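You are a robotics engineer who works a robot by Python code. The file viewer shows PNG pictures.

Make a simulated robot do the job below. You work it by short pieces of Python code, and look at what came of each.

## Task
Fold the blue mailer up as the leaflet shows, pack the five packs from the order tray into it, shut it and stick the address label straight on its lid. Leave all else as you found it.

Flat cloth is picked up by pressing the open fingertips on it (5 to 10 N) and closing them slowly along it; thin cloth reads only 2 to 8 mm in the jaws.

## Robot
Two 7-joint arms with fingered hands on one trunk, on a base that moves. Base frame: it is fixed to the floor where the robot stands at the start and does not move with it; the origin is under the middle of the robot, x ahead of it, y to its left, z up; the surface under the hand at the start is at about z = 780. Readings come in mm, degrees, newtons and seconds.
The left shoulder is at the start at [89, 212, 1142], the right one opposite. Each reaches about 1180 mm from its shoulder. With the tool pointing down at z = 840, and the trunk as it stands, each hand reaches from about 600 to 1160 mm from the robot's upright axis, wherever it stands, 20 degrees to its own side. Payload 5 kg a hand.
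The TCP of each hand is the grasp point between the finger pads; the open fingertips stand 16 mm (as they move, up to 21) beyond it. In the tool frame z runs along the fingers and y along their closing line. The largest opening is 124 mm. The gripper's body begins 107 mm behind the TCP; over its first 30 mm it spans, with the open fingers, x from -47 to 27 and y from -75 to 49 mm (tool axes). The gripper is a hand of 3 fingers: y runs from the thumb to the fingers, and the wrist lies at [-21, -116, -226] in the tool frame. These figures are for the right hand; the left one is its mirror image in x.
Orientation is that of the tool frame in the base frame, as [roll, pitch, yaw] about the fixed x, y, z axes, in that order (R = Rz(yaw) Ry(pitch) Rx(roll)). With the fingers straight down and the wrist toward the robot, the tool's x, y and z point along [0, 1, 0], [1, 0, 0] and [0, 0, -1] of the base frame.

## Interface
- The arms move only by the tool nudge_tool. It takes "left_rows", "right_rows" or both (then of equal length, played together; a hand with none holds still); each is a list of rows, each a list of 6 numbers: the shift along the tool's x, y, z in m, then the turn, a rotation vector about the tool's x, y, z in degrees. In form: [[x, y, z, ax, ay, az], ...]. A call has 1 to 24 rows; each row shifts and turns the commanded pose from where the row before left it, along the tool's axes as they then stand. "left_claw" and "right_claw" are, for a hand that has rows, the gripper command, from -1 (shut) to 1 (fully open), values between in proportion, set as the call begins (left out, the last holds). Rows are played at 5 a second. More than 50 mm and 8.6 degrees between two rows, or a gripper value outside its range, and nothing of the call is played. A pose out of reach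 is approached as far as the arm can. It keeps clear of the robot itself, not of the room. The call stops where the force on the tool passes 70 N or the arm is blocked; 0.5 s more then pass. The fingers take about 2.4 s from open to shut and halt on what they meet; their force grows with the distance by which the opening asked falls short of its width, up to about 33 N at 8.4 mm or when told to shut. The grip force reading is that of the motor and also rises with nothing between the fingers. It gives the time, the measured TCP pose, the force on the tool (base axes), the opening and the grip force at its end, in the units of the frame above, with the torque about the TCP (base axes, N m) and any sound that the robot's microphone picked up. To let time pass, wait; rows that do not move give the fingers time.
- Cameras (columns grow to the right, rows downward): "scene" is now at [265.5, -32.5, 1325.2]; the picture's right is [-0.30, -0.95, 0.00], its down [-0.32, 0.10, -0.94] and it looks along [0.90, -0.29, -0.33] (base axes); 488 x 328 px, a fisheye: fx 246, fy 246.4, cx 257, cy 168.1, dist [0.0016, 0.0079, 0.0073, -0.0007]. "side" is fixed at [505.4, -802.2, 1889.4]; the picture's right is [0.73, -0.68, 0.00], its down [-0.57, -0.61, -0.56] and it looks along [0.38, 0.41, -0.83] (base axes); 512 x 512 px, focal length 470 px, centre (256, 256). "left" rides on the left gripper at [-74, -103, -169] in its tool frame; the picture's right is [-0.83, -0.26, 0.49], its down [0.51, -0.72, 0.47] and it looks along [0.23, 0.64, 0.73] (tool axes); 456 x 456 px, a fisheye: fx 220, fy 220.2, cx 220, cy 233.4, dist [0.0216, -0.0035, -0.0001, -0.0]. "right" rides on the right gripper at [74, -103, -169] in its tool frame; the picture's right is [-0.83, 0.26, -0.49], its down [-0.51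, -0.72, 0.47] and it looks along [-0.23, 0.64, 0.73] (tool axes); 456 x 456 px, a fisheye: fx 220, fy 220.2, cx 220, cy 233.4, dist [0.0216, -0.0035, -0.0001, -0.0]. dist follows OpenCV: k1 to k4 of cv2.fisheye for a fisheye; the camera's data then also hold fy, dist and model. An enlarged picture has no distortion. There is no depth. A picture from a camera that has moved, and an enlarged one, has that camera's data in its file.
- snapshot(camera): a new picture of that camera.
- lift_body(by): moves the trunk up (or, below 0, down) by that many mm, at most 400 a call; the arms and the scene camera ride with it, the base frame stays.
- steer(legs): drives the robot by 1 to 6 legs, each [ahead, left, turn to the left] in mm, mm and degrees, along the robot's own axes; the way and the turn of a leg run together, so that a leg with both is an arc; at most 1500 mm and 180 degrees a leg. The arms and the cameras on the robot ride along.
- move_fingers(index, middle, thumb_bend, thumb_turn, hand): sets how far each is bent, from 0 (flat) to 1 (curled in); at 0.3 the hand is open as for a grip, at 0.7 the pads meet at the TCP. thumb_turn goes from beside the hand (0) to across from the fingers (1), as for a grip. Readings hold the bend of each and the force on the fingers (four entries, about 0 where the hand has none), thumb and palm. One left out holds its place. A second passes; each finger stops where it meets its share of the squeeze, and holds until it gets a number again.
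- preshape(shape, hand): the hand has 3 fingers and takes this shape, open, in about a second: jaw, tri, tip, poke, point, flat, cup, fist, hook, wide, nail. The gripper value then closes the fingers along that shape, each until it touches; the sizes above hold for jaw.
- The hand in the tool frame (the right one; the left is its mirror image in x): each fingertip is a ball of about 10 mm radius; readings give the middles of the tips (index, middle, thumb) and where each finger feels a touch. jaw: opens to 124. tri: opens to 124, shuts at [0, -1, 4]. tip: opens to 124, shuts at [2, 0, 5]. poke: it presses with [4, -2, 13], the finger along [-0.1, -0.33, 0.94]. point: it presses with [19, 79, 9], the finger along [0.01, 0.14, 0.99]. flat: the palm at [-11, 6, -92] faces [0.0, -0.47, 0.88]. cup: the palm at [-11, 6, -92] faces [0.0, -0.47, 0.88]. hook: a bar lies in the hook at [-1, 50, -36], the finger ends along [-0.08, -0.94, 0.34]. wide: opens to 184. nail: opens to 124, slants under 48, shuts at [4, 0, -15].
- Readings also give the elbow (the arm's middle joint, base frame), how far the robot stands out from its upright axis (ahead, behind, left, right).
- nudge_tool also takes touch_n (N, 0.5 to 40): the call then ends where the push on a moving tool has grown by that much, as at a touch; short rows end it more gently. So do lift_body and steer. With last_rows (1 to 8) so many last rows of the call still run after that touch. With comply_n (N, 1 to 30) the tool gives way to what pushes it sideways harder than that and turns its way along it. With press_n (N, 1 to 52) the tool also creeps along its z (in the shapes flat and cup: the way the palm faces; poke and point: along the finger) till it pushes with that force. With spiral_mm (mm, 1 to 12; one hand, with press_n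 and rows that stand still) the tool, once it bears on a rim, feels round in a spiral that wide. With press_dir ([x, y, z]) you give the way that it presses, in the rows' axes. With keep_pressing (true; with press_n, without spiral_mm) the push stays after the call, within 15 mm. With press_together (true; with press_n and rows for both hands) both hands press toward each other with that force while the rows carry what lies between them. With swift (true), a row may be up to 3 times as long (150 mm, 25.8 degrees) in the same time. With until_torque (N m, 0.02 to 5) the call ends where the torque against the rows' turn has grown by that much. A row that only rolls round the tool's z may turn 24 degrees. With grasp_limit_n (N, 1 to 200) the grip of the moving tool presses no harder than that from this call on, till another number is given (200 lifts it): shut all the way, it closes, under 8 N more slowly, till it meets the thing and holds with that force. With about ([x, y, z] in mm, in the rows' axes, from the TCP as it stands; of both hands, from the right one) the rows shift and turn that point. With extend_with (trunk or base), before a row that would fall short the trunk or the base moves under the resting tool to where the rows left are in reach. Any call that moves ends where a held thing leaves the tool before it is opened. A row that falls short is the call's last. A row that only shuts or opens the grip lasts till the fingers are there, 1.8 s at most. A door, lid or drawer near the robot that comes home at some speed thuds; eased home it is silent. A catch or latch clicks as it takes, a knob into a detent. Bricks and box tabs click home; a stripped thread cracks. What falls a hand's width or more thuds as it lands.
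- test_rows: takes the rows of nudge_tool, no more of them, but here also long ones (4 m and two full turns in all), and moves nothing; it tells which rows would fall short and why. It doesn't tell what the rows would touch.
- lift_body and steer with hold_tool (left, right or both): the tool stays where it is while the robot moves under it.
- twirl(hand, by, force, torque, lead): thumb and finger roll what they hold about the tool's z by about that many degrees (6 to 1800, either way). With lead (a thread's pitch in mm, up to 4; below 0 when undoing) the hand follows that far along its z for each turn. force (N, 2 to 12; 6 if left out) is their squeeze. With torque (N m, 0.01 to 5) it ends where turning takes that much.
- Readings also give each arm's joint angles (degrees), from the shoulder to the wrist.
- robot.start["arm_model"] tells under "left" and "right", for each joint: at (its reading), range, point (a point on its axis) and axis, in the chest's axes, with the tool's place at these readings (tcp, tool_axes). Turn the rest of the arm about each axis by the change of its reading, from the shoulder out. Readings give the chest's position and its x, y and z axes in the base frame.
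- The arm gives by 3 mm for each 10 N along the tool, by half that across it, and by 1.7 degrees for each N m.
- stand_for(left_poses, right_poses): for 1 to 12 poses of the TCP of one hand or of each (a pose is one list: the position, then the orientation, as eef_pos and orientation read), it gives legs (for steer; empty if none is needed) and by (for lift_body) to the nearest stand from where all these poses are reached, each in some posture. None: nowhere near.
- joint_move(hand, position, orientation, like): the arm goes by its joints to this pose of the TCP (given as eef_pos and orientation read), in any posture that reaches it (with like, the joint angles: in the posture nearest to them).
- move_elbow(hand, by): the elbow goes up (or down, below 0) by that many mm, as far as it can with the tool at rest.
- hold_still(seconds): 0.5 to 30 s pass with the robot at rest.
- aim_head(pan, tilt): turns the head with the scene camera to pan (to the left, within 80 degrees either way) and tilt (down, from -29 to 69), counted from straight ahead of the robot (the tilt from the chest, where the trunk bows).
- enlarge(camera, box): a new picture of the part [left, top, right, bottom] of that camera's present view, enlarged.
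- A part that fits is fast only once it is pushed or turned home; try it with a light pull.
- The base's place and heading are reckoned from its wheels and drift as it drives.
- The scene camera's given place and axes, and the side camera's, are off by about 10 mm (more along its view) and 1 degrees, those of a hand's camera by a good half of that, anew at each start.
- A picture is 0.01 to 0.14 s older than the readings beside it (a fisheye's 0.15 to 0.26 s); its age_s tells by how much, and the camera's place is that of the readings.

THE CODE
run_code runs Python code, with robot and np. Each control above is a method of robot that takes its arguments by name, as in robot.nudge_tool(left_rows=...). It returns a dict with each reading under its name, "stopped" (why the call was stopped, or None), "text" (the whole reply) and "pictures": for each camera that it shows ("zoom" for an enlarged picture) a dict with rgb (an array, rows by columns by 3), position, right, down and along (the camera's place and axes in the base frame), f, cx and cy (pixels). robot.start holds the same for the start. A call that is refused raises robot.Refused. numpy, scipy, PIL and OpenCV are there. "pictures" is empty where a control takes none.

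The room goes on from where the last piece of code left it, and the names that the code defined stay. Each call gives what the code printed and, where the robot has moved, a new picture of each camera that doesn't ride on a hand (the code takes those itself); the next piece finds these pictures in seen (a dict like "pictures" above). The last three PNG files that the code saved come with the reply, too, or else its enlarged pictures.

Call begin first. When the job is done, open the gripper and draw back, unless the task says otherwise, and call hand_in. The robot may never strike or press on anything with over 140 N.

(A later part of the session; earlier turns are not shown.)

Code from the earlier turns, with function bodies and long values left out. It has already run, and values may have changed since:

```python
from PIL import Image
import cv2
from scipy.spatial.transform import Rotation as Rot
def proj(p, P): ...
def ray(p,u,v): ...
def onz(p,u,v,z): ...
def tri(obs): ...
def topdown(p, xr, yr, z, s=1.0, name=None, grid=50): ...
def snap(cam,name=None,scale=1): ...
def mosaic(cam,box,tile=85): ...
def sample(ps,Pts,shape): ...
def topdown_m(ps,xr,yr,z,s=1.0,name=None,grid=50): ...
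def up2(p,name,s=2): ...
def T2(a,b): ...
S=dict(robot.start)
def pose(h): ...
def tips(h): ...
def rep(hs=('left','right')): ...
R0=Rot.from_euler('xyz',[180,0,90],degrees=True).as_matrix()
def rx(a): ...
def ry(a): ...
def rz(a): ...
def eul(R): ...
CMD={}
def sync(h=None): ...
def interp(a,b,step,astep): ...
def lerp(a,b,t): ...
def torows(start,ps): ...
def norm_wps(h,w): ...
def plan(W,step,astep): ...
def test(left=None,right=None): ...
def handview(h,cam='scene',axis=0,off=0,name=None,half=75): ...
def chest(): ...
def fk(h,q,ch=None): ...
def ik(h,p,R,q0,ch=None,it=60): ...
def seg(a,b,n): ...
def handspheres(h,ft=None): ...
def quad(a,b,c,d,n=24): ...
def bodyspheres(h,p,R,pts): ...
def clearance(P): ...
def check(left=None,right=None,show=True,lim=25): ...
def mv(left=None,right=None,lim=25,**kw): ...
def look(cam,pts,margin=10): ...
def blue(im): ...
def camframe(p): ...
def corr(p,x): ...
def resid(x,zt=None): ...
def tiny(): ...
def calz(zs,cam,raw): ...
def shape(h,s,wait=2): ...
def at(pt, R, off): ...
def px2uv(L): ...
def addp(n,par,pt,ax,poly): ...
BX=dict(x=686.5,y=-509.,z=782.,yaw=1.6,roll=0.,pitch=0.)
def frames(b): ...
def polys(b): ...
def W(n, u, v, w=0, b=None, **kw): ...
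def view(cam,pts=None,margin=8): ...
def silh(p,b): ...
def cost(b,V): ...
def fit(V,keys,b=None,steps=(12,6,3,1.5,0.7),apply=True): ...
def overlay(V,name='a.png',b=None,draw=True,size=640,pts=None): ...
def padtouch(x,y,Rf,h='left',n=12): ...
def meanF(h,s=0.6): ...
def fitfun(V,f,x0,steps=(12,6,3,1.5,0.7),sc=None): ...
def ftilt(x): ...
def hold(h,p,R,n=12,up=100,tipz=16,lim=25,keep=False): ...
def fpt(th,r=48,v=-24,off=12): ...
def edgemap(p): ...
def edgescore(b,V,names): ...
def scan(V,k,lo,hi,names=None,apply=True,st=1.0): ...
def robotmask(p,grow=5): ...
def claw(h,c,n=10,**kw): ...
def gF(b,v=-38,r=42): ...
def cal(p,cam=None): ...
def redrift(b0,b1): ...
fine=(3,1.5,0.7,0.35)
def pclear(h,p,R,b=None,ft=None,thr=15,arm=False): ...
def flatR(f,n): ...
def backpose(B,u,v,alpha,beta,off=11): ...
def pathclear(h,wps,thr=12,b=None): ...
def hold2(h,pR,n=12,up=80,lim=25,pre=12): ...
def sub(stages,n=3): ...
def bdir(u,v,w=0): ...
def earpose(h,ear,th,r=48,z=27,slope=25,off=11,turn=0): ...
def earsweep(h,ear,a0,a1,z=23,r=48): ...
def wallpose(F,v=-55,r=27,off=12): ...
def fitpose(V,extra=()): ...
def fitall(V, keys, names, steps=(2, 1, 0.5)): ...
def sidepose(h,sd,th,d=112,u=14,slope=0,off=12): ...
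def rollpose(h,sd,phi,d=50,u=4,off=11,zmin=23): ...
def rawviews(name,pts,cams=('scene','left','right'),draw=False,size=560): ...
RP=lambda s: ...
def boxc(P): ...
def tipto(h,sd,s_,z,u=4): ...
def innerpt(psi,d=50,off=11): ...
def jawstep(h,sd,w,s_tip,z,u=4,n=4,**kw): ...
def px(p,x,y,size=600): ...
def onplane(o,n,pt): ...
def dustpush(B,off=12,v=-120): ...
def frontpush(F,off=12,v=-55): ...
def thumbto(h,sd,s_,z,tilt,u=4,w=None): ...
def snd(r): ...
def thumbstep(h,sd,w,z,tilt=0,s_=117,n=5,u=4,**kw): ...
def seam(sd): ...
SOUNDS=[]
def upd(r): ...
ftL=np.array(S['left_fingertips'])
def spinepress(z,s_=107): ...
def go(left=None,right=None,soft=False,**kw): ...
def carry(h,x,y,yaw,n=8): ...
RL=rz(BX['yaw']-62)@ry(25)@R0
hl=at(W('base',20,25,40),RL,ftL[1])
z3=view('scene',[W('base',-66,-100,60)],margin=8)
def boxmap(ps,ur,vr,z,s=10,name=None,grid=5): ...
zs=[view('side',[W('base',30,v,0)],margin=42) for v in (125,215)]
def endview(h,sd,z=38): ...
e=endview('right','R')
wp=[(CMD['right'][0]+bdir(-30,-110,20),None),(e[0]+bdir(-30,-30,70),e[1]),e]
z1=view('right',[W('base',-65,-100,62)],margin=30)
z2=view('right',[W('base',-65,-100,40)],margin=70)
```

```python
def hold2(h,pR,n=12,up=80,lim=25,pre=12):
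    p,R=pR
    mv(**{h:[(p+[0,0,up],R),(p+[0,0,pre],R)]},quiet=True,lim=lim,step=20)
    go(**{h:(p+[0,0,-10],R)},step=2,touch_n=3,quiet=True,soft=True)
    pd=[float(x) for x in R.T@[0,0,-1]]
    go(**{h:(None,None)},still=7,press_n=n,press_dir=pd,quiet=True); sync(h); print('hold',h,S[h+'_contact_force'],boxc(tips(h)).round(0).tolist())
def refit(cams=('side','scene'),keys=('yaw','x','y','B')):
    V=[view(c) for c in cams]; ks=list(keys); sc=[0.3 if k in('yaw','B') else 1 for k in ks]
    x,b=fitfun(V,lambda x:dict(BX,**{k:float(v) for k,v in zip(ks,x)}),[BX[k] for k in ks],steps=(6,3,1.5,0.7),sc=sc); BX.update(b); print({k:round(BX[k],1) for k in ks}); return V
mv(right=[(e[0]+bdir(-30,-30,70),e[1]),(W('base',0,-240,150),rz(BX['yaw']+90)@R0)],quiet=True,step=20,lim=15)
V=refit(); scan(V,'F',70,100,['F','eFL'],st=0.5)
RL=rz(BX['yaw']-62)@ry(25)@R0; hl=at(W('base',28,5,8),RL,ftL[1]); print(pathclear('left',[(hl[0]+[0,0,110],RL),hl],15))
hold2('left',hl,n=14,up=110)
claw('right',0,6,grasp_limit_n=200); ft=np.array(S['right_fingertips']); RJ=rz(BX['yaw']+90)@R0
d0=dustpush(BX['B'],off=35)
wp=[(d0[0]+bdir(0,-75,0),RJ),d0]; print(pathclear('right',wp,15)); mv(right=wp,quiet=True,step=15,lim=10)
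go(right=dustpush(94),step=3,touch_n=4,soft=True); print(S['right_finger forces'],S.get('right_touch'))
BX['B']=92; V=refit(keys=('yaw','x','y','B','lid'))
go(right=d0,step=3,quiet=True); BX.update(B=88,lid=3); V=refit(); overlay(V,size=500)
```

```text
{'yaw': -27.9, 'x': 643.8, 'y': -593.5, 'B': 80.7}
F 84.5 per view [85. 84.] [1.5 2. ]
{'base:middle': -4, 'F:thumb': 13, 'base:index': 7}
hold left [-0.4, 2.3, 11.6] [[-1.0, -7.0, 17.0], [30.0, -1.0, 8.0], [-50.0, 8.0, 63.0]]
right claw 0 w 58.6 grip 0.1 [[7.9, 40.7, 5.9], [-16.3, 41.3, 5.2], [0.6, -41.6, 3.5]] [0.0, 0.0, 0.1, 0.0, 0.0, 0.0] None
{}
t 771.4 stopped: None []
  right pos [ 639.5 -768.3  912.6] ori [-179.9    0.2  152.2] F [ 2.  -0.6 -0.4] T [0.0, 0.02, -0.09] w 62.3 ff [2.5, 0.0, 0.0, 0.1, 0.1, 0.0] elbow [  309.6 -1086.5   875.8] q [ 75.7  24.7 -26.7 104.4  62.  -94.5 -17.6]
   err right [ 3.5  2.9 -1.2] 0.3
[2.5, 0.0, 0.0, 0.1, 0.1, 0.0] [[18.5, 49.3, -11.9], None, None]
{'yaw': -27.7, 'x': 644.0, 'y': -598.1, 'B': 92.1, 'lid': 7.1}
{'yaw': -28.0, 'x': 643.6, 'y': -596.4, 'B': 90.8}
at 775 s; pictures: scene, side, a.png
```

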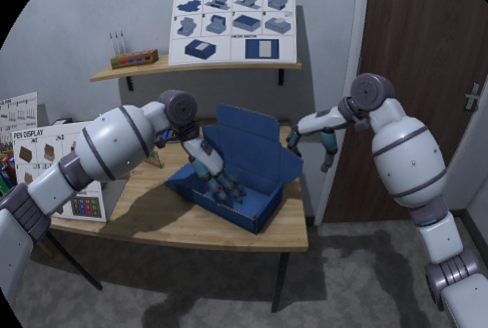

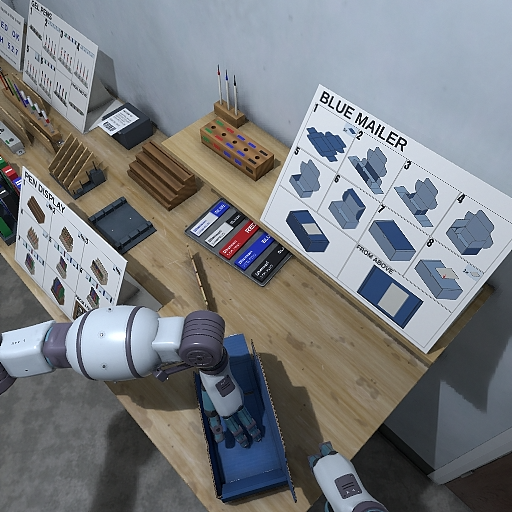

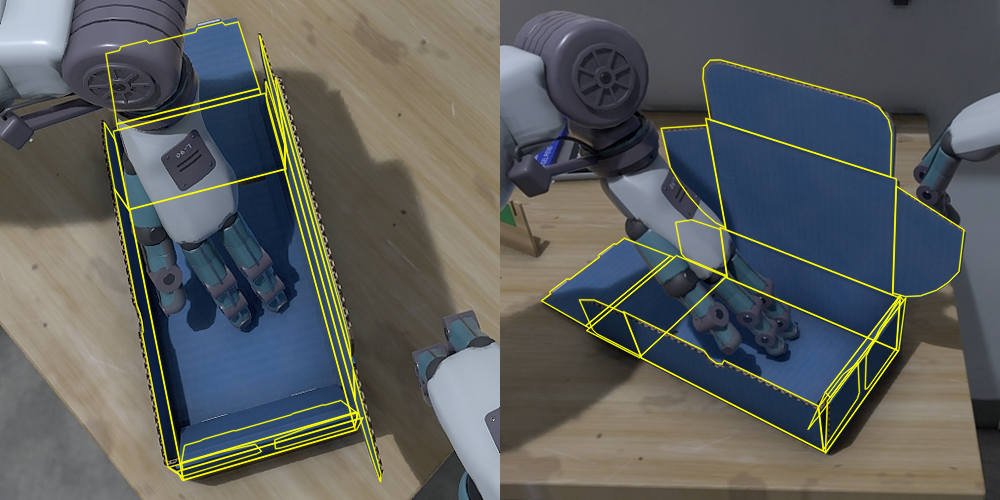

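```python
def refine(V=None,names=('F','eFL','iL','sL'),keys=('x','y','yaw','F')):
    V=V or [view('side'),view('scene')]; fitall(V,list(keys),list(names),steps=(2,1,0.5)); return V
V=refine(V)
f0=frontpush(84,off=32)
wp=[(CMD['right'][0]+bdir(0,-95,0),None),(W('base',-110,-250,130),None),(f0[0]+[0,0,70],RJ),f0]
print(pathclear('right',wp,15)); mv(right=wp,quiet=True,step=20,lim=8)
go(right=frontpush(92),step=2,touch_n=3,soft=True); print(S['right_finger forces'],S.get('right_touch'))
go(right=f0,step=3,quiet=True); go(right=(CMD['right'][0]+bdir(0,-10,90),None),quiet=True,step=15)
mv(right=(W('base',0,-270,130),None),quiet=True,step=20,lim=10)
shape('right','flat',2.5); ftR=np.array(S['right_fingertips'])
BX['F']=87; V=refine(); fit(V,['B','lid'],steps=fine); overlay(V,size=560)
```

```text
{'x': 645.4, 'y': -598.0, 'yaw': -27.0, 'F': 81.5}
{'F:middle': 15}
t 785.1 stopped: stopped in row 13 (right hand): the force on the tool changed by as much as was asked; the commanded pose now lies on the row's line, as far along as the tool got []
  right pos [ 515.2 -635.3  826.6] ori [-179.8    0.2  152.5] F [-0.7  0.4  0.7] T [0.03, -0.03, 0.04] w 62.3 ff [0.0, 0.6, 0.0, 0.1, 0.0, 0.0] elbow [  257.8 -1042.9   805.5] q [ 65.5  19.9 -38.2 118.7  48.4 -90.5  -4.4]
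   err right [0. 0. 0.] 0.0
[0.0, 0.6, 0.0, 0.1, 0.0, 0.0] [None, [-27.2, 58.5, -12.5], None]
right flat [[16.1, 118.7, -30.4], [-14.8, 130.3, -23.7], [51.0, 69.0, -57.8]]
{'x': 645.0, 'y': -601.3, 'yaw': -26.9, 'F': 90.2}
{'B': 90.3, 'lid': 1.9}
at 796 s; pictures: scene, side, a.png
```

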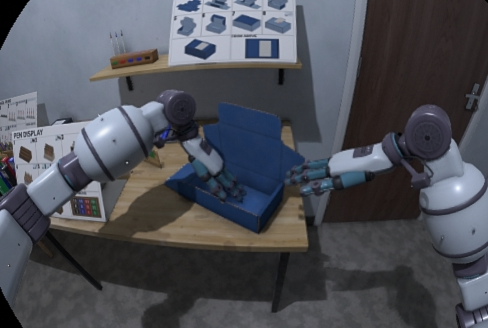

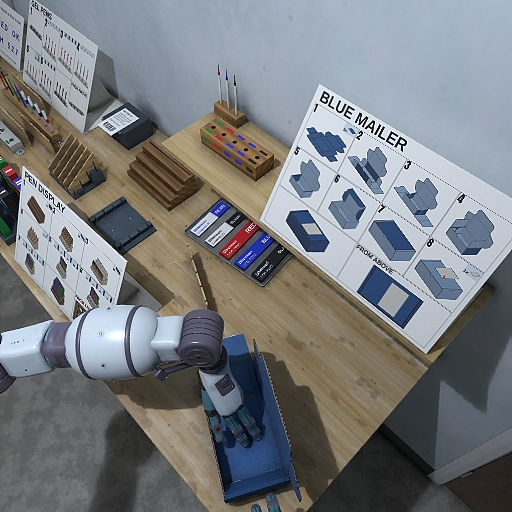

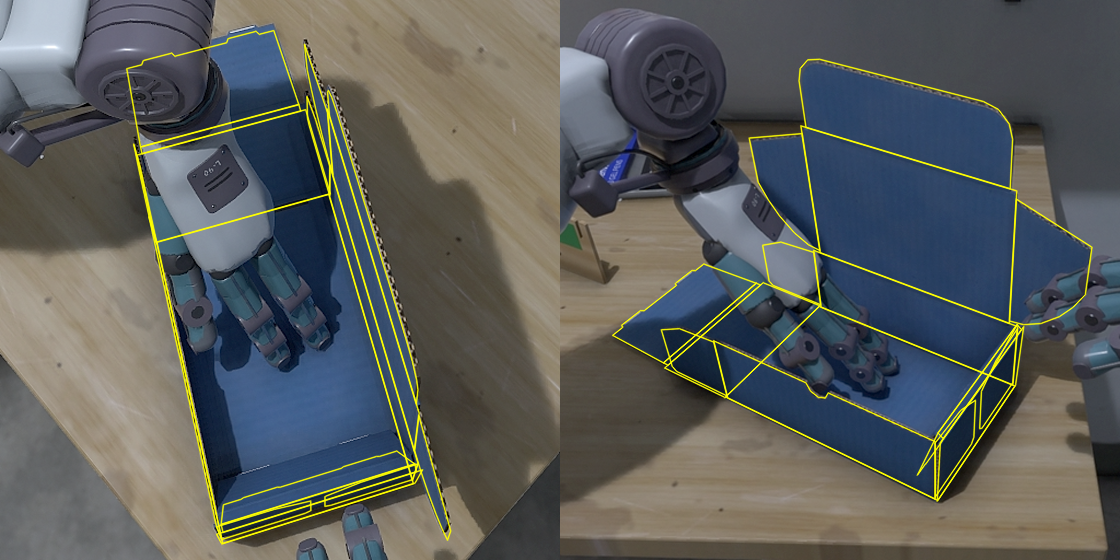

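```python
zs=[view('side',[W('base',0,-95,50)],margin=42)]
a=boxmap(zs,(-85,85),(-135,-55),73,s=5,grid=10); b_=boxmap(zs,(-85,85),(-135,-55),1,s=5,grid=10)
zs2=[view('side',[W('base',0,240,0)],margin=42)]; c_=boxmap(zs2,(-85,85),(200,280),1,s=5,grid=10)
Image.fromarray(np.hstack([c_,b_,a])).save('a.png')
```

```text
at 796 s; pictures: a.png
```

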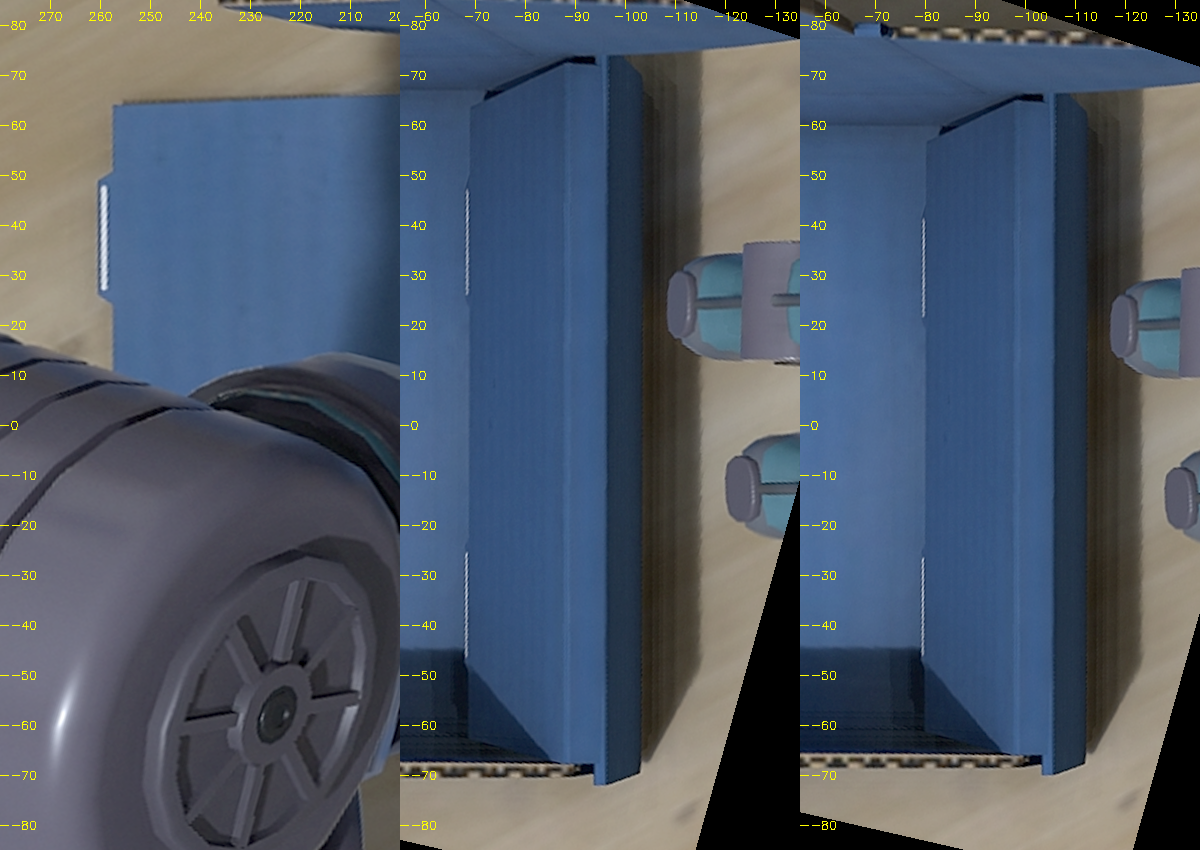

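```python
def shiftbox(du,dv):
    d=bdir(du,dv,0); BX['x']+=d[0]; BX['y']+=d[1]
shiftbox(0.5,4.7)
def peakpose(h,sd,s_,z,u=12,slope=16):
    s=1 if sd=='L' else -1; a=np.radians(slope); f=bdir(0,-s,0)*np.cos(a)+np.array([0,0,-np.sin(a)])
    R=flatR(f,np.array([0,0,-1])+0.25*bdir(-1,0,0))
    return at(W('base',u,s*s_,z),R,S[h+'_fingertips'][1])
wp=[peakpose('right','R',110,115),peakpose('right','R',99,90)]
print(pathclear('right',wp,15)); mv(right=wp,quiet=True,step=15,lim=10)
r=go(right=peakpose('right','R',99,70),step=1.5,touch_n=3,soft=True); print(S['right_touch'],S['right_finger forces'],boxc(tips('right')))
z1=view('right',[W('base',0,-100,70)],margin=35); z2=view('left',[W('base',u,-100,z) for u in(-66,66) for z in(0,72)],margin=4); z3=view('scene',[W('base',-30,-100,60)],margin=14)
overlay([z1,z2,z3],size=560,draw=False)
```

```text
{'sR:middle': 10, 'pR:middle': 5, 'iR:middle': 5}
t 800.6 stopped: stopped in row 12 (right hand): the force on the tool changed by as much as was asked; the commanded pose now lies on the row's line, as far along as the tool got []
  right pos [ 525.2 -783.8  817.5] ori [167.9 -13.8 149.1] F [0.  2.6 2.6] T [0.18, -0.28, 0.05] w 0.0 ff [0.0, 3.0, 0.1, 0.0, 0.1, 0.0] elbow [  152.1 -1119.2   781.9] q [ 51.   28.6 -14.5 116.5  69.9 -82.7 -16.1]
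   err right [0. 0. 0.] 0.0
[None, [-17.1, 126.5, -18.6], None] [0.0, 3.0, 0.1, 0.0, 0.1, 0.0] [[ -19.7 -112.1   92.4]
 [  10.7 -100.7   82.1]
 [ -53.4 -164.2  116.6]]
at 801 s; pictures: scene, side, a.png
```

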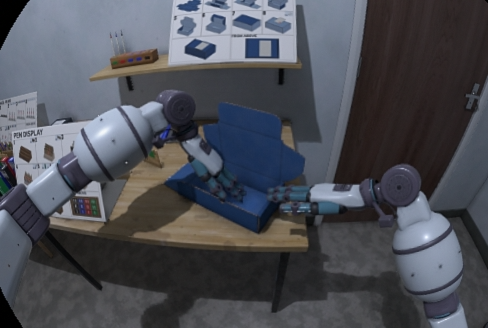

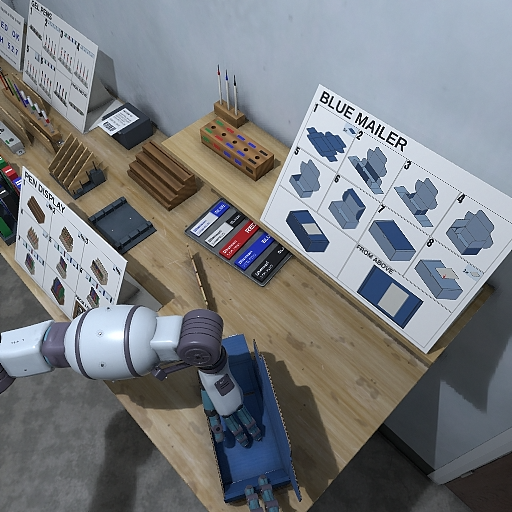

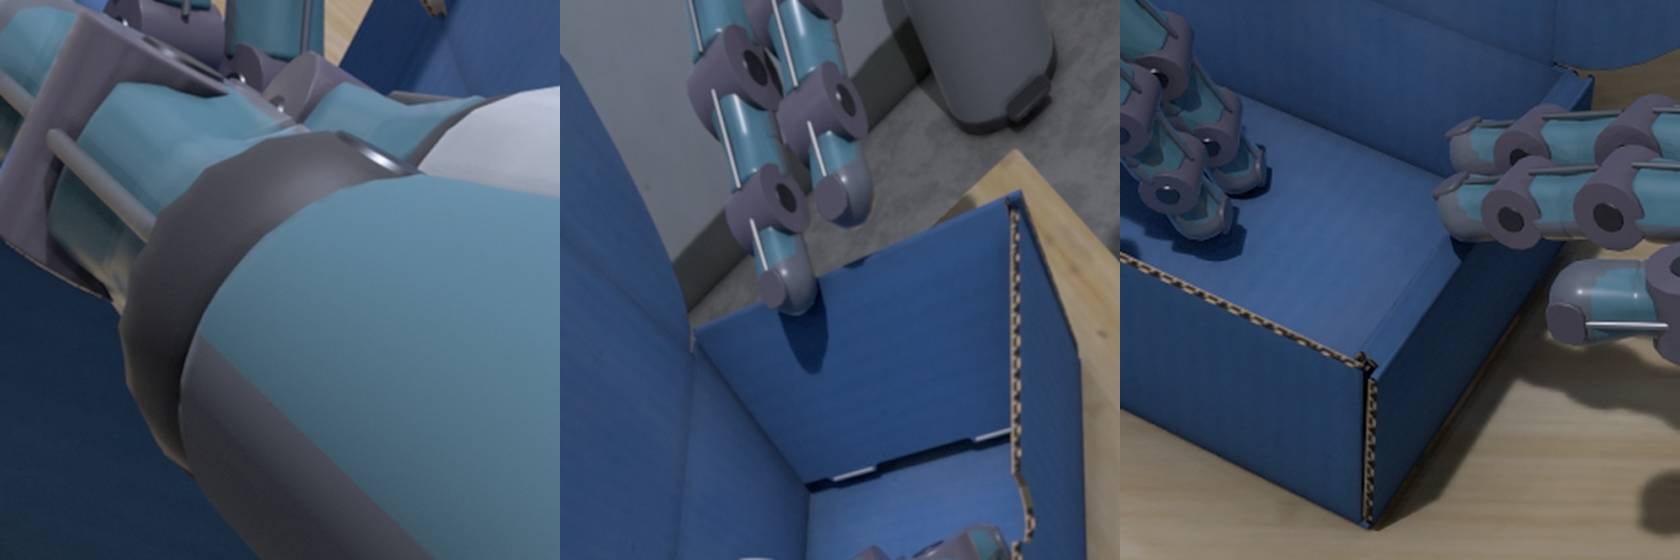

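```python
def nud(h,d,step=1.5,still=2,**kw):
    r=go(**{h:(CMD[h][0]+d,None)},step=step,still=still,quiet=True,soft=True,**kw)
    print(h,'F(box)',(np.array(S[h+'_mean force'] if h+'_mean force' in r else S[h+'_contact_force'])@rz(BX['yaw'])),'ff',S[h+'_finger forces'],'tip',boxc(tips(h))[1],S[h+'_touch'],r['stopped']); return r
nud('right',bdir(0,5,-2)); nud('right',bdir(0,2,-3))
go(left=(CMD['left'][0]+[0,0,22],None),step=4,quiet=True); sync('left'); print(boxc(tips('left')))
def inpush(h,sd,s_,z=19,u=16,yw=78):
    s=1 if sd=='L' else -1; R=rz(BX['yaw']+s*yw)@ry(22)@R0
    return at(W('base',u,s*s_,z),R,S[h+'_fingertips'][1])
print(pclear('left',*inpush('left','R',88,u=24),b=dict(BX,sR=90,pR=90,iR=90),thr=20)); check(left=[inpush('left','R',55,u=24),inpush('left','R',88,u=24)],lim=5)
```

```text
right F(box) [-0.1  0.3  3.1] ff [0.1, 2.9, 0.0, 0.0, 0.0, 0.1] tip [  9.5 -95.4  79.2] [None, [-16.8, 121.5, -21.8], None] None
right F(box) [-0.   1.4  3.5] ff [0.0, 3.7, 0.0, 0.0, 0.0, 0.0] tip [  9.1 -95.3  75.7] [None, [-16.8, 120.2, -24.5], None] None
[[ -5.6  -4.4  40. ]
 [ 25.5   1.5  30.1]
 [-54.6  11.8  84.4]]
{'base:index': 18, 'base:middle': 8, 'F:thumb': 8, 'T:wrist': 3, 'eBR:index': 11, 'eBR:middle': 5, 'eFR:index': 8, 'sR:index': 10, 'sR:middle': 8, 'iR:index': 4, 'iR:middle': 2}
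check: every row is in reach {('both', 'hands'): (12, 'index', 'middle')} {'left': (array([ 98.,  36., -66.,  91.,  83., -91., -53.]), 0, array([ 370., -225., 1018.]))}
at 805 s; pictures: scene, side
```

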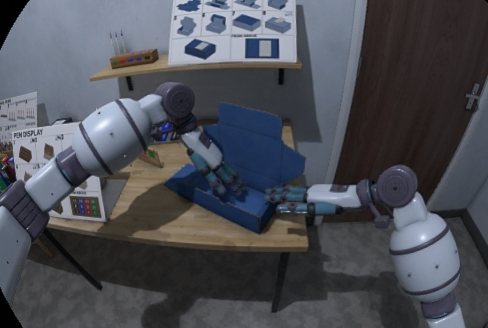

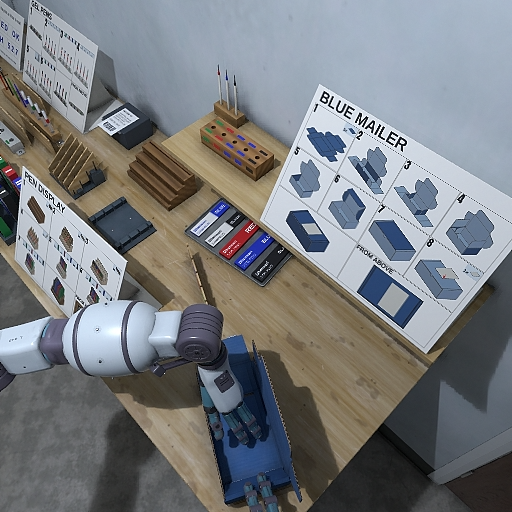

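```python
print(pclear('left',*inpush('left','R',88,u=22,yw=64),b=dict(BX,sR=90,pR=90,iR=90),thr=20))
mv(left=[inpush('left','R',52,z=21,u=20,yw=64)],step=10,lim=5,quiet=True)
nud('right',bdir(0,0,-3))
r=go(left=inpush('left','R',76,u=20,yw=64),step=2,touch_n=3,soft=True,quiet=True); print(r['stopped'],S['left_finger forces'],S['left_touch'],boxc(tips('left'))[1]); nud('right',bdir(0,0,0))
def tabview(sd):
    s=1 if sd=='L' else -1; c='left' if sd=='R' else 'right'
    z2=view(c,[W('base',u,s*100,z) for u in(-66,66) for z in(0,72)],margin=4); z1=view('side',[W('base',0,s*95,50)],margin=30); z3=view('scene',[W('base',-66,s*100,60)],margin=8)
    overlay([z1,z2,z3],size=560,draw=False)
tabview('R')
```

```text
{'base:index': 18, 'base:middle': 8, 'F:thumb': 1, 'eBR:index': 6, 'eBR:middle': 5, 'eFR:index': 0, 'eFR:thumb': 17, 'sR:index': 2, 'sR:thumb': 18, 'sR:middle': 8, 'pR:index': 15, 'pR:thumb': 13, 'iR:index': -3, 'iR:thumb': 13, 'iR:middle': 2}
right F(box) [-0.9  1.5  4.8] ff [0.0, 4.8, 0.1, 0.0, 0.0, 0.0] tip [  9.2 -94.9  76.3] [None, [-17.3, 120.2, -26.8], None] None
None [0.3, 0.1, 0.0, 0.0, 0.0, 0.0] None [ 20.6 -75.3  18.9]
right F(box) [0.  1.5 4.8] ff [0.0, 4.5, 0.0, 0.0, 0.0, 0.1] tip [  8.9 -94.2  74.7] [None, [-17.2, 118.9, -27.4], None] None
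at 812 s; pictures: scene, side, a.png
```

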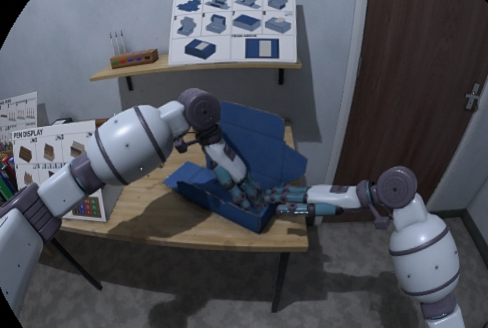

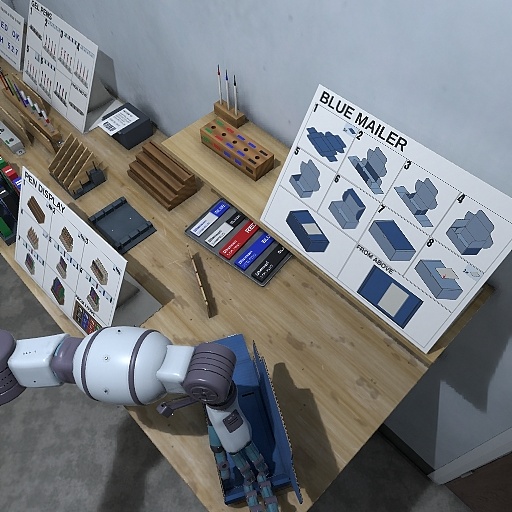

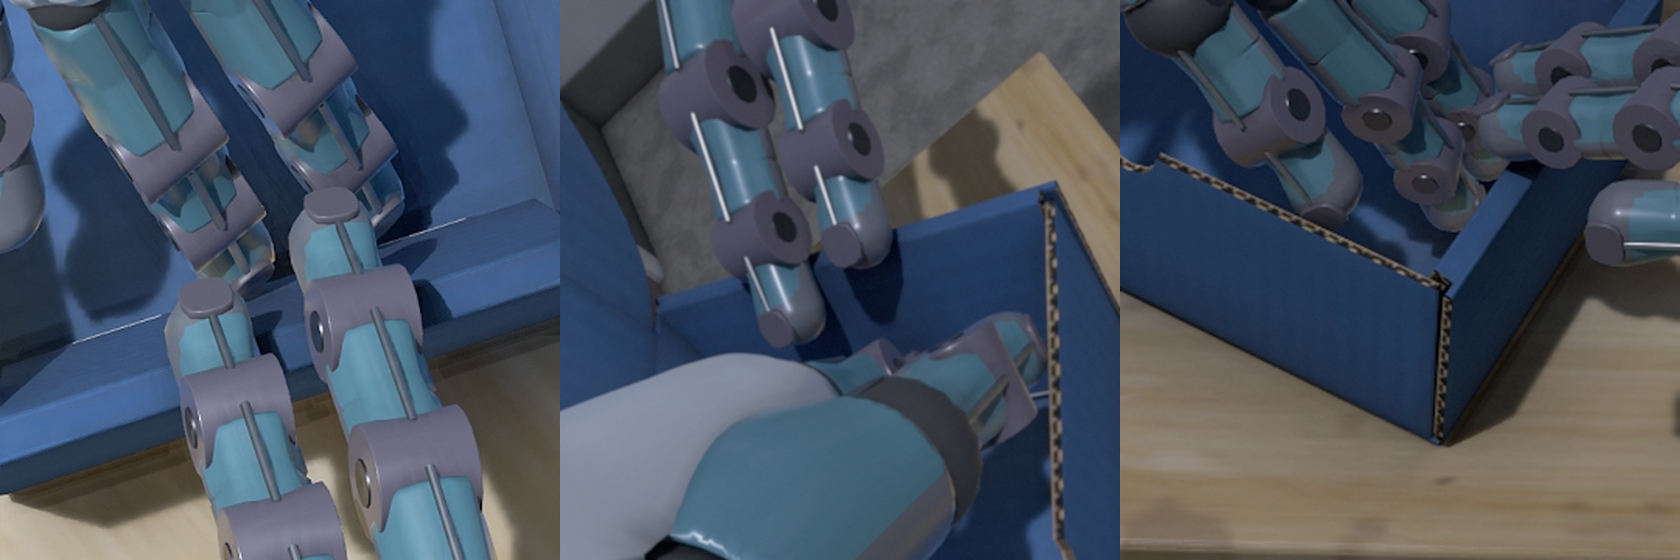

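```python
nud('right',bdir(0,0,-3))
for i in range(6):
    r=nud('left',bdir(0,-2,0),step=1); print('   tips',boxc(tips('left'))[:2].round(1).tolist(),S['right_finger forces'])
    if max(S['left_finger forces'][:2])>2.5: break
tabview('R')
```

```text
right F(box) [0.3 1.5 6.2] ff [0.2, 5.4, 0.0, 0.1, 0.0, 0.0] tip [  8.6 -94.6  74.3] [None, [-17.0, 119.0, -27.9], None] None
left F(box) [ 0.1 -0.3  0.2] ff [0.2, 0.0, 0.1, 0.1, 0.0, 0.1] tip [ 20.8 -77.3  19.1] None None
   tips [[-10.2, -82.7, 29.6], [20.8, -77.3, 19.1]] [0.1, 5.9, 0.1, 0.0, 0.1, 0.1]
left F(box) [-0.4  0.8 -0.2] ff [0.0, 0.1, 0.0, 0.0, 0.1, 0.1] tip [ 21.2 -80.4  20.2] None None
   tips [[-9.8, -85.8, 30.7], [21.2, -80.4, 20.2]] [0.1, 5.7, 0.0, 0.0, 0.0, 0.0]
left F(box) [-0.1  0.2  0. ] ff [0.4, 0.0, 0.0, 0.0, 0.1, 0.0] tip [ 20.7 -82.7  18.3] [[-22.6, 129.2, -28.2], None, None] None
   tips [[-10.3, -88.2, 28.8], [20.7, -82.7, 18.3]] [0.1, 5.1, 0.0, 0.0, 0.0, 0.0]
left F(box) [0.5 0.4 0. ] ff [0.3, 0.0, 0.1, 0.1, 0.0, 0.0] tip [ 19.8 -82.3  19.1] None None
   tips [[-11.2, -87.7, 29.6], [19.8, -82.3, 19.1]] [0.0, 5.4, 0.0, 0.0, 0.1, 0.0]
left F(box) [-0.3  0.3 -0. ] ff [0.4, 0.0, 0.1, 0.1, 0.0, 0.0] tip [ 21.4 -85.3  18.4] [[-21.5, 129.2, -28.2], None, None] None
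   tips [[-11.1, -89.5, 29.6], [21.4, -85.3, 18.4]] [0.1, 4.6, 0.1, 0.1, 0.0, 0.0]
left F(box) [-0.2  1.   0.2] ff [0.8, 0.0, 0.0, 0.0, 0.0, 0.0] tip [ 21.3 -87.   19.1] [[-22.1, 129.0, -28.0], None, None] None
   tips [[-11.1, -91.2, 30.3], [21.3, -87.0, 19.1]] [0.1, 5.1, 0.0, 0.1, 0.0, 0.1]
at 819 s; pictures: scene, side, a.png
```

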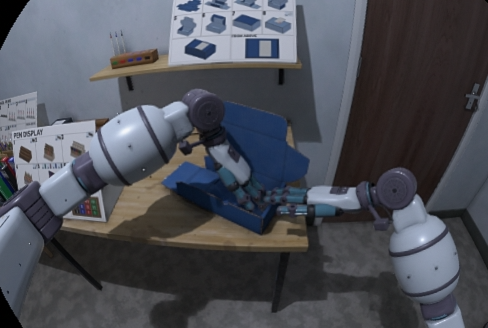

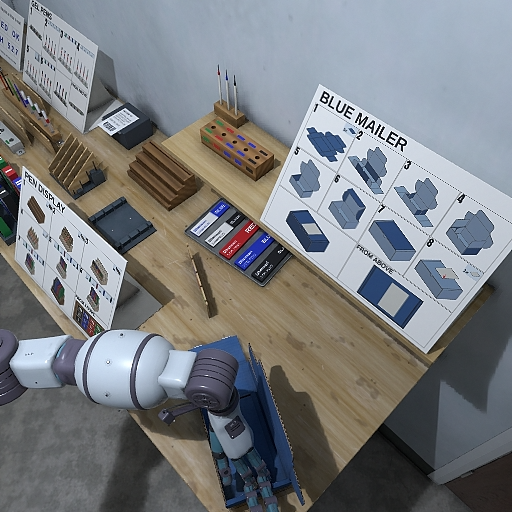

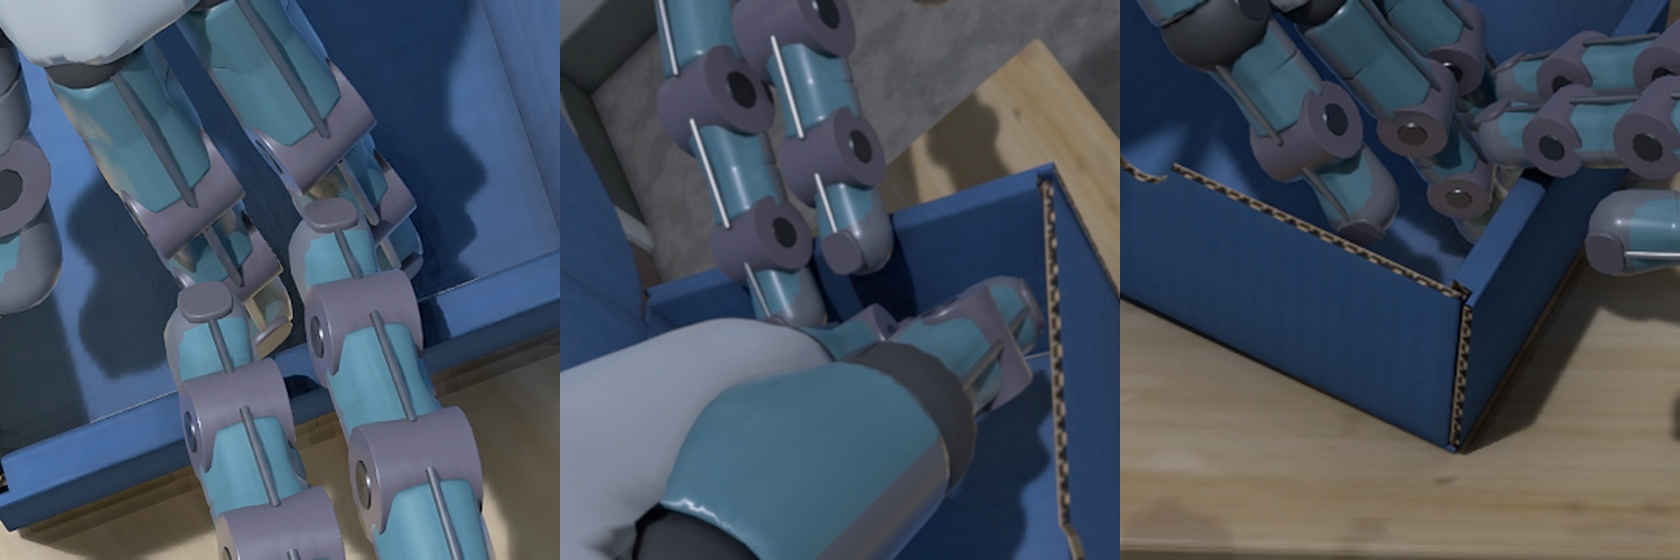

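```python
def wallmaps(sd,name='a.png'):
    s=1 if sd=='L' else -1
    zs=[view('side',[W('base',0,s*95,50)],margin=42)]; vr=(-135,-65) if s<0 else (65,135)
    Image.fromarray(np.hstack([boxmap(zs,(-85,85),vr,z,s=5,grid=10) for z in (1,72)])).save(name)
wallmaps('R')
```

```text
at 819 s; pictures: a.png
```

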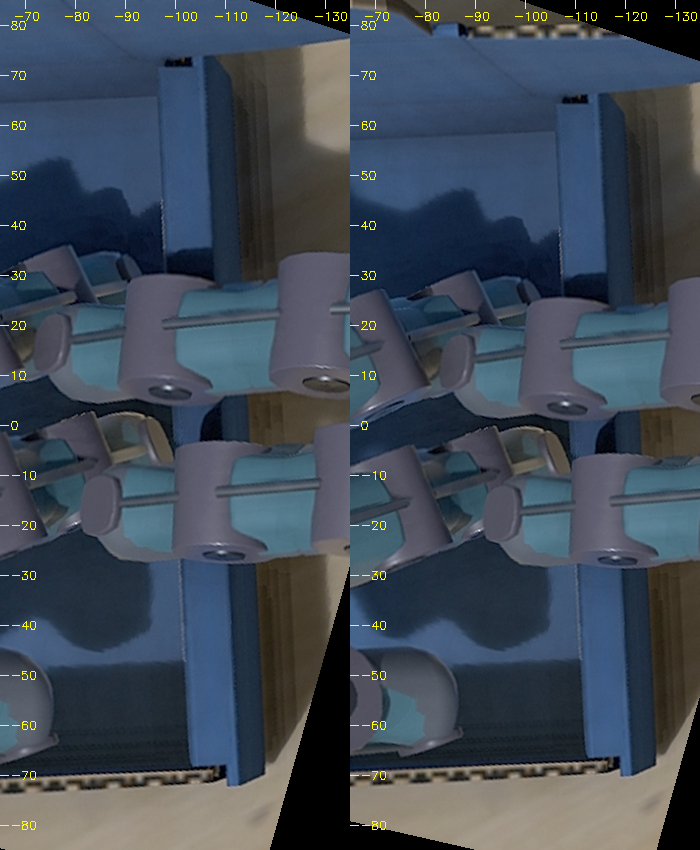

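```python
def yawbox(da,u=0,v=0):
    c=W('base',u,v,0); BX['yaw']+=da; c2=W('base',u,v,0); BX['x']+=c[0]-c2[0]; BX['y']+=c[1]-c2[1]
shiftbox(-1,-7); yawbox(2.9,0,-107)
p,R=pose('right'); cpt=p+R@np.array(S['right_touch'][1]); print('contact',boxc(cpt))
def rotabout(h,c,axis,ang):
    D=Rot.from_rotvec(np.array(axis)*np.radians(ang)).as_matrix(); p,R=CMD[h]; return (c+D@(p-c),D@R)
wp=[rotabout('right',cpt,bdir(1,0,0),a) for a in (4,8,12)]
print((wp[-1][1]@[0,0.882,0.471])@rz(BX['yaw'])*100)
mv(right=wp,step=4,astep=1.5,lim=0,quiet=True); nud('right',bdir(0,0,0))
p,R=pose('right'); print('contact',boxc(p+R@np.array(S['right_touch'][1])) if S['right_touch'] else None, boxc(tips('left'))[:2])
wallmaps('R')
```

```text
contact [  11.7 -103.6   73.5]
[ 5.  99.7 -6.2]
right F(box) [-0.1  0.7  4.4] ff [0.0, 4.9, 0.0, 0.0, 0.0, 0.0] tip [ 12.2 -88.1  75.8] [None, [-17.1, 115.4, -30.4], None] None
contact [  12.  -105.3   74. ] [[ -8.2 -84.5  29.8]
 [ 23.8 -81.3  19.2]]
at 822 s; pictures: scene, side, a.png
```

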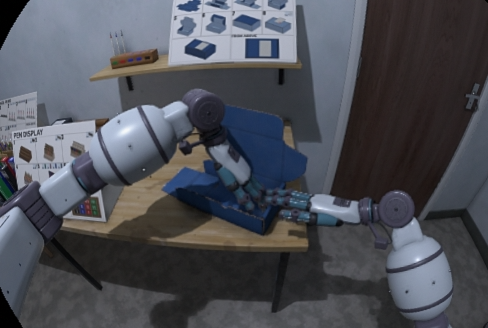

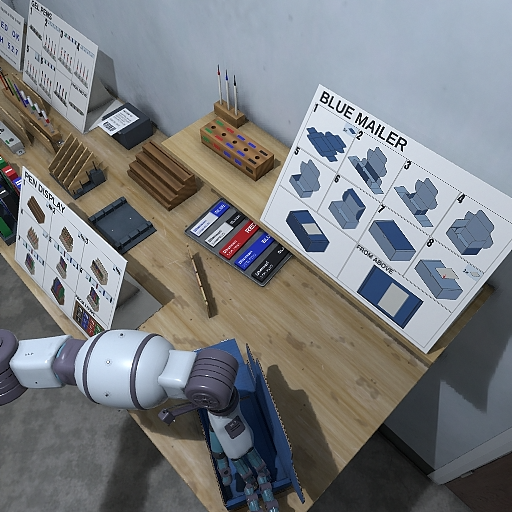

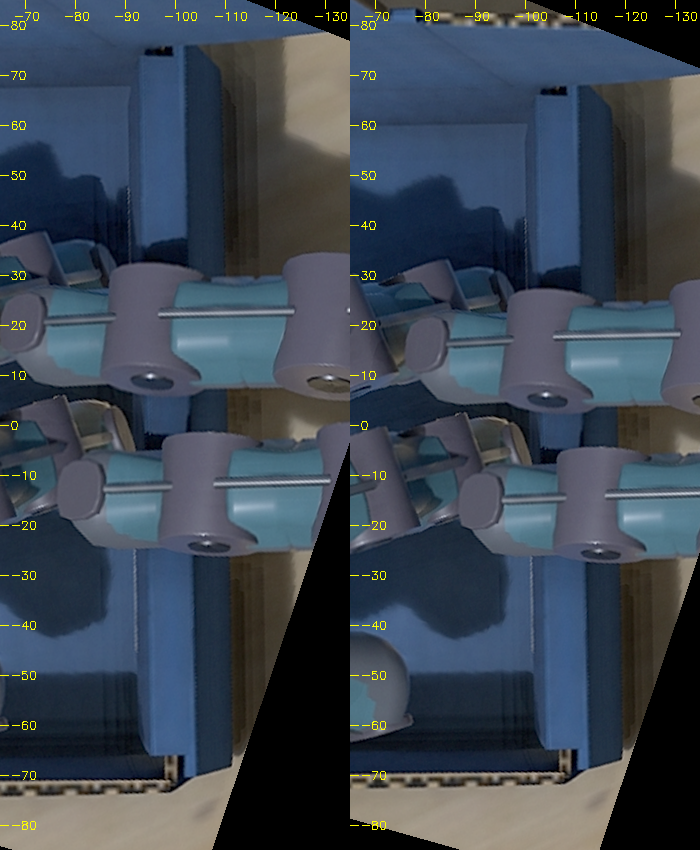

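```python
shiftbox(0,-2.4)
nud('right',bdir(0,1.5,-4))
for i in range(5):
    r=nud('left',bdir(0,-2,0),step=1); print('   tips',boxc(tips('left'))[:2].round(1).tolist(),S['right_finger forces'])
    if max(S['left_finger forces'][:2])>3.5: break
nud('right',bdir(0,0,0)); wallmaps('R')
```

```text
right F(box) [ 0.2 -0.5  7.2] ff [0.0, 7.6, 0.0, 0.0, 0.0, 0.0] tip [ 12.  -83.7  73.4] [None, [-16.0, 117.2, -32.7], None] None
left F(box) [-0.1 -0.2 -0.4] ff [0.0, 0.0, 0.0, 0.1, 0.1, 0.1] tip [ 23.3 -81.2  18.4] None None
   tips [[-9.2, -85.5, 29.0], [23.3, -81.2, 18.4]] [0.0, 9.1, 0.0, 0.1, 0.1, 0.0]
left F(box) [0.1 1.8 1.1] ff [1.8, 0.0, 0.0, 0.0, 0.0, 0.1] tip [ 22.9 -82.1  19.5] [[-22.1, 127.9, -26.5], None, None] None
   tips [[-9.8, -84.9, 29.8], [22.9, -82.1, 19.5]] [0.0, 9.2, 0.0, 0.1, 0.1, 0.0]
left F(box) [ 0.1  2.7 -0.1] ff [1.4, 0.4, 0.0, 0.0, 0.1, 0.1] tip [ 23.9 -82.9  19.3] [[-24.1, 126.8, -27.1], [10.0, 141.8, -21.9], None] None
   tips [[-10.8, -86.0, 28.2], [23.9, -82.9, 19.3]] [0.0, 8.8, 0.0, 0.0, 0.1, 0.0]
left F(box) [-1.3  4.5  0.8] ff [3.4, 0.2, 0.0, 0.1, 0.0, 0.1] tip [ 21.8 -84.6  18. ] [[-21.5, 127.4, -26.7], None, None] None
   tips [[-9.7, -89.2, 32.3], [21.8, -84.6, 18.0]] [0.0, 8.3, 0.0, 0.0, 0.0, 0.1]
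left F(box) [-0.3  5.6  1.3] ff [5.4, 0.0, 0.1, 0.1, 0.0, 0.1] tip [ 20.6 -82.   15.9] [[-21.8, 127.7, -25.6], None, None] None
   tips [[-9.8, -88.8, 29.3], [20.6, -82.0, 15.9]] [0.0, 7.6, 0.1, 0.0, 0.0, 0.0]
right F(box) [ 0.1 -2.9  8.4] ff [0.0, 7.4, 0.1, 0.0, 0.0, 0.0] tip [ 13.8 -85.5  74.2] [None, [-16.6, 110.0, -35.4], None] None
at 830 s; pictures: scene, side, a.png
```

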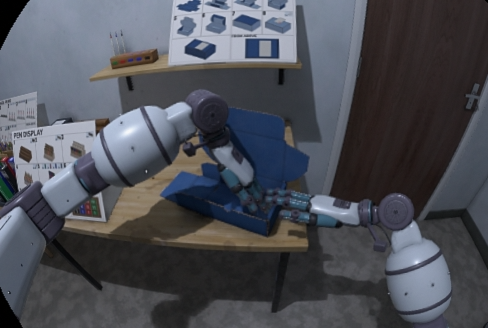

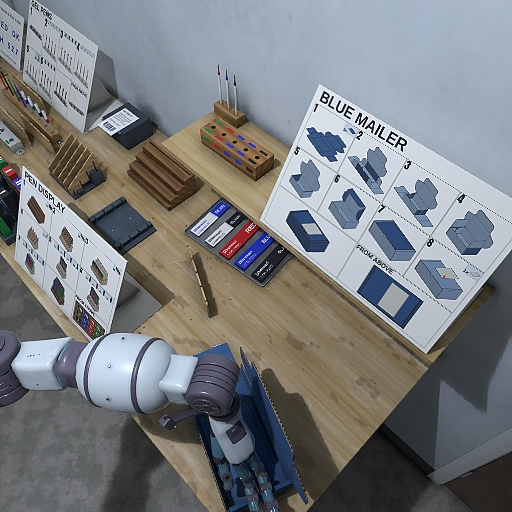

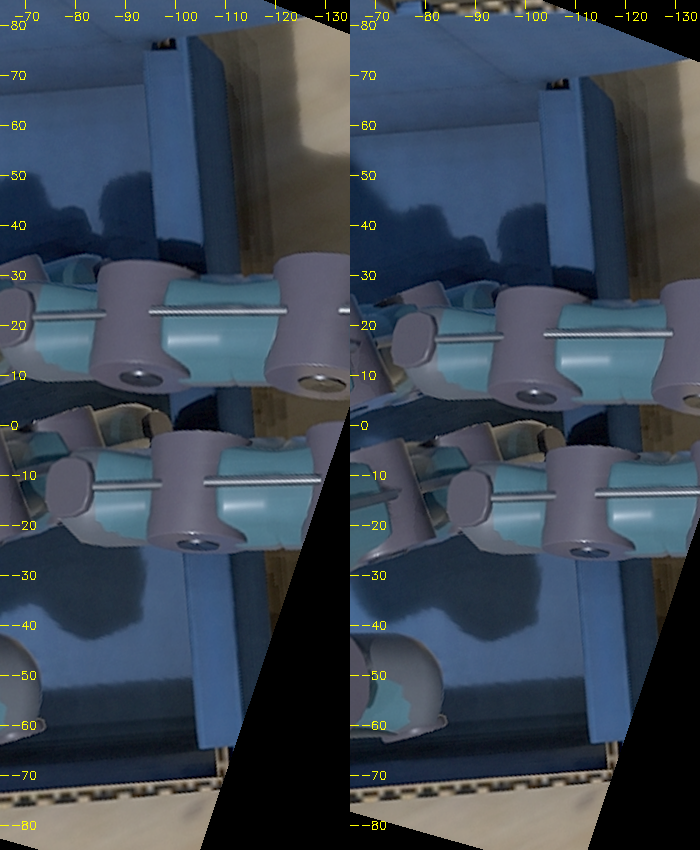

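```python
shiftbox(0,-7.5); yawbox(4.6,0,-107)
for i in range(5):
    r=nud('right',bdir(0,0,-4)); p,R=pose('right')
    print('   contact',boxc(p+R@np.array(S['right_touch'][1])) if S['right_touch'] and S['right_touch'][1] else None,'left ff',S['left_finger forces'])
    if S['right_finger forces'][1]+S['right_finger forces'][0]>20 or SOUNDS: break
z2=view('left',[W('base',-40,-100,5)],margin=14); z3=view('scene',[W('base',-66,-100,66)],margin=8); overlay([z2,z3],size=600,draw=False)
```

```text
right F(box) [ 1.3 -2.  10.4] ff [0.0, 9.6, 0.1, 0.1, 0.0, 0.0] tip [ 14.1 -80.1  71.1] [[13.9, 129.5, -28.8], [-17.0, 109.3, -36.9], None] None
   contact [  13.6 -104.5   73.9] left ff [0.0, 0.0, 0.0, 0.0, 0.1, 0.1]
right F(box) [ 0.5 -0.  14.9] ff [0.0, 15.4, 0.0, 0.1, 0.0, 0.1] tip [ 15.2 -78.6  72.2] [None, [-17.5, 108.9, -37.8], None] None
   contact [  12.9 -105.4   72.8] left ff [0.0, 0.0, 0.0, 0.0, 0.1, 0.0]
right F(box) [ 0.4  1.1 19.7] ff [0.0, 20.3, 0.0, 0.0, 0.1, 0.0] tip [ 13.7 -79.1  71.5] [None, [-17.2, 108.8, -38.4], None] None
   contact [  11.4 -106.2   72.5] left ff [0.0, 0.0, 0.0, 0.0, 0.1, 0.0]
at 835 s; pictures: scene, side, a.png
```

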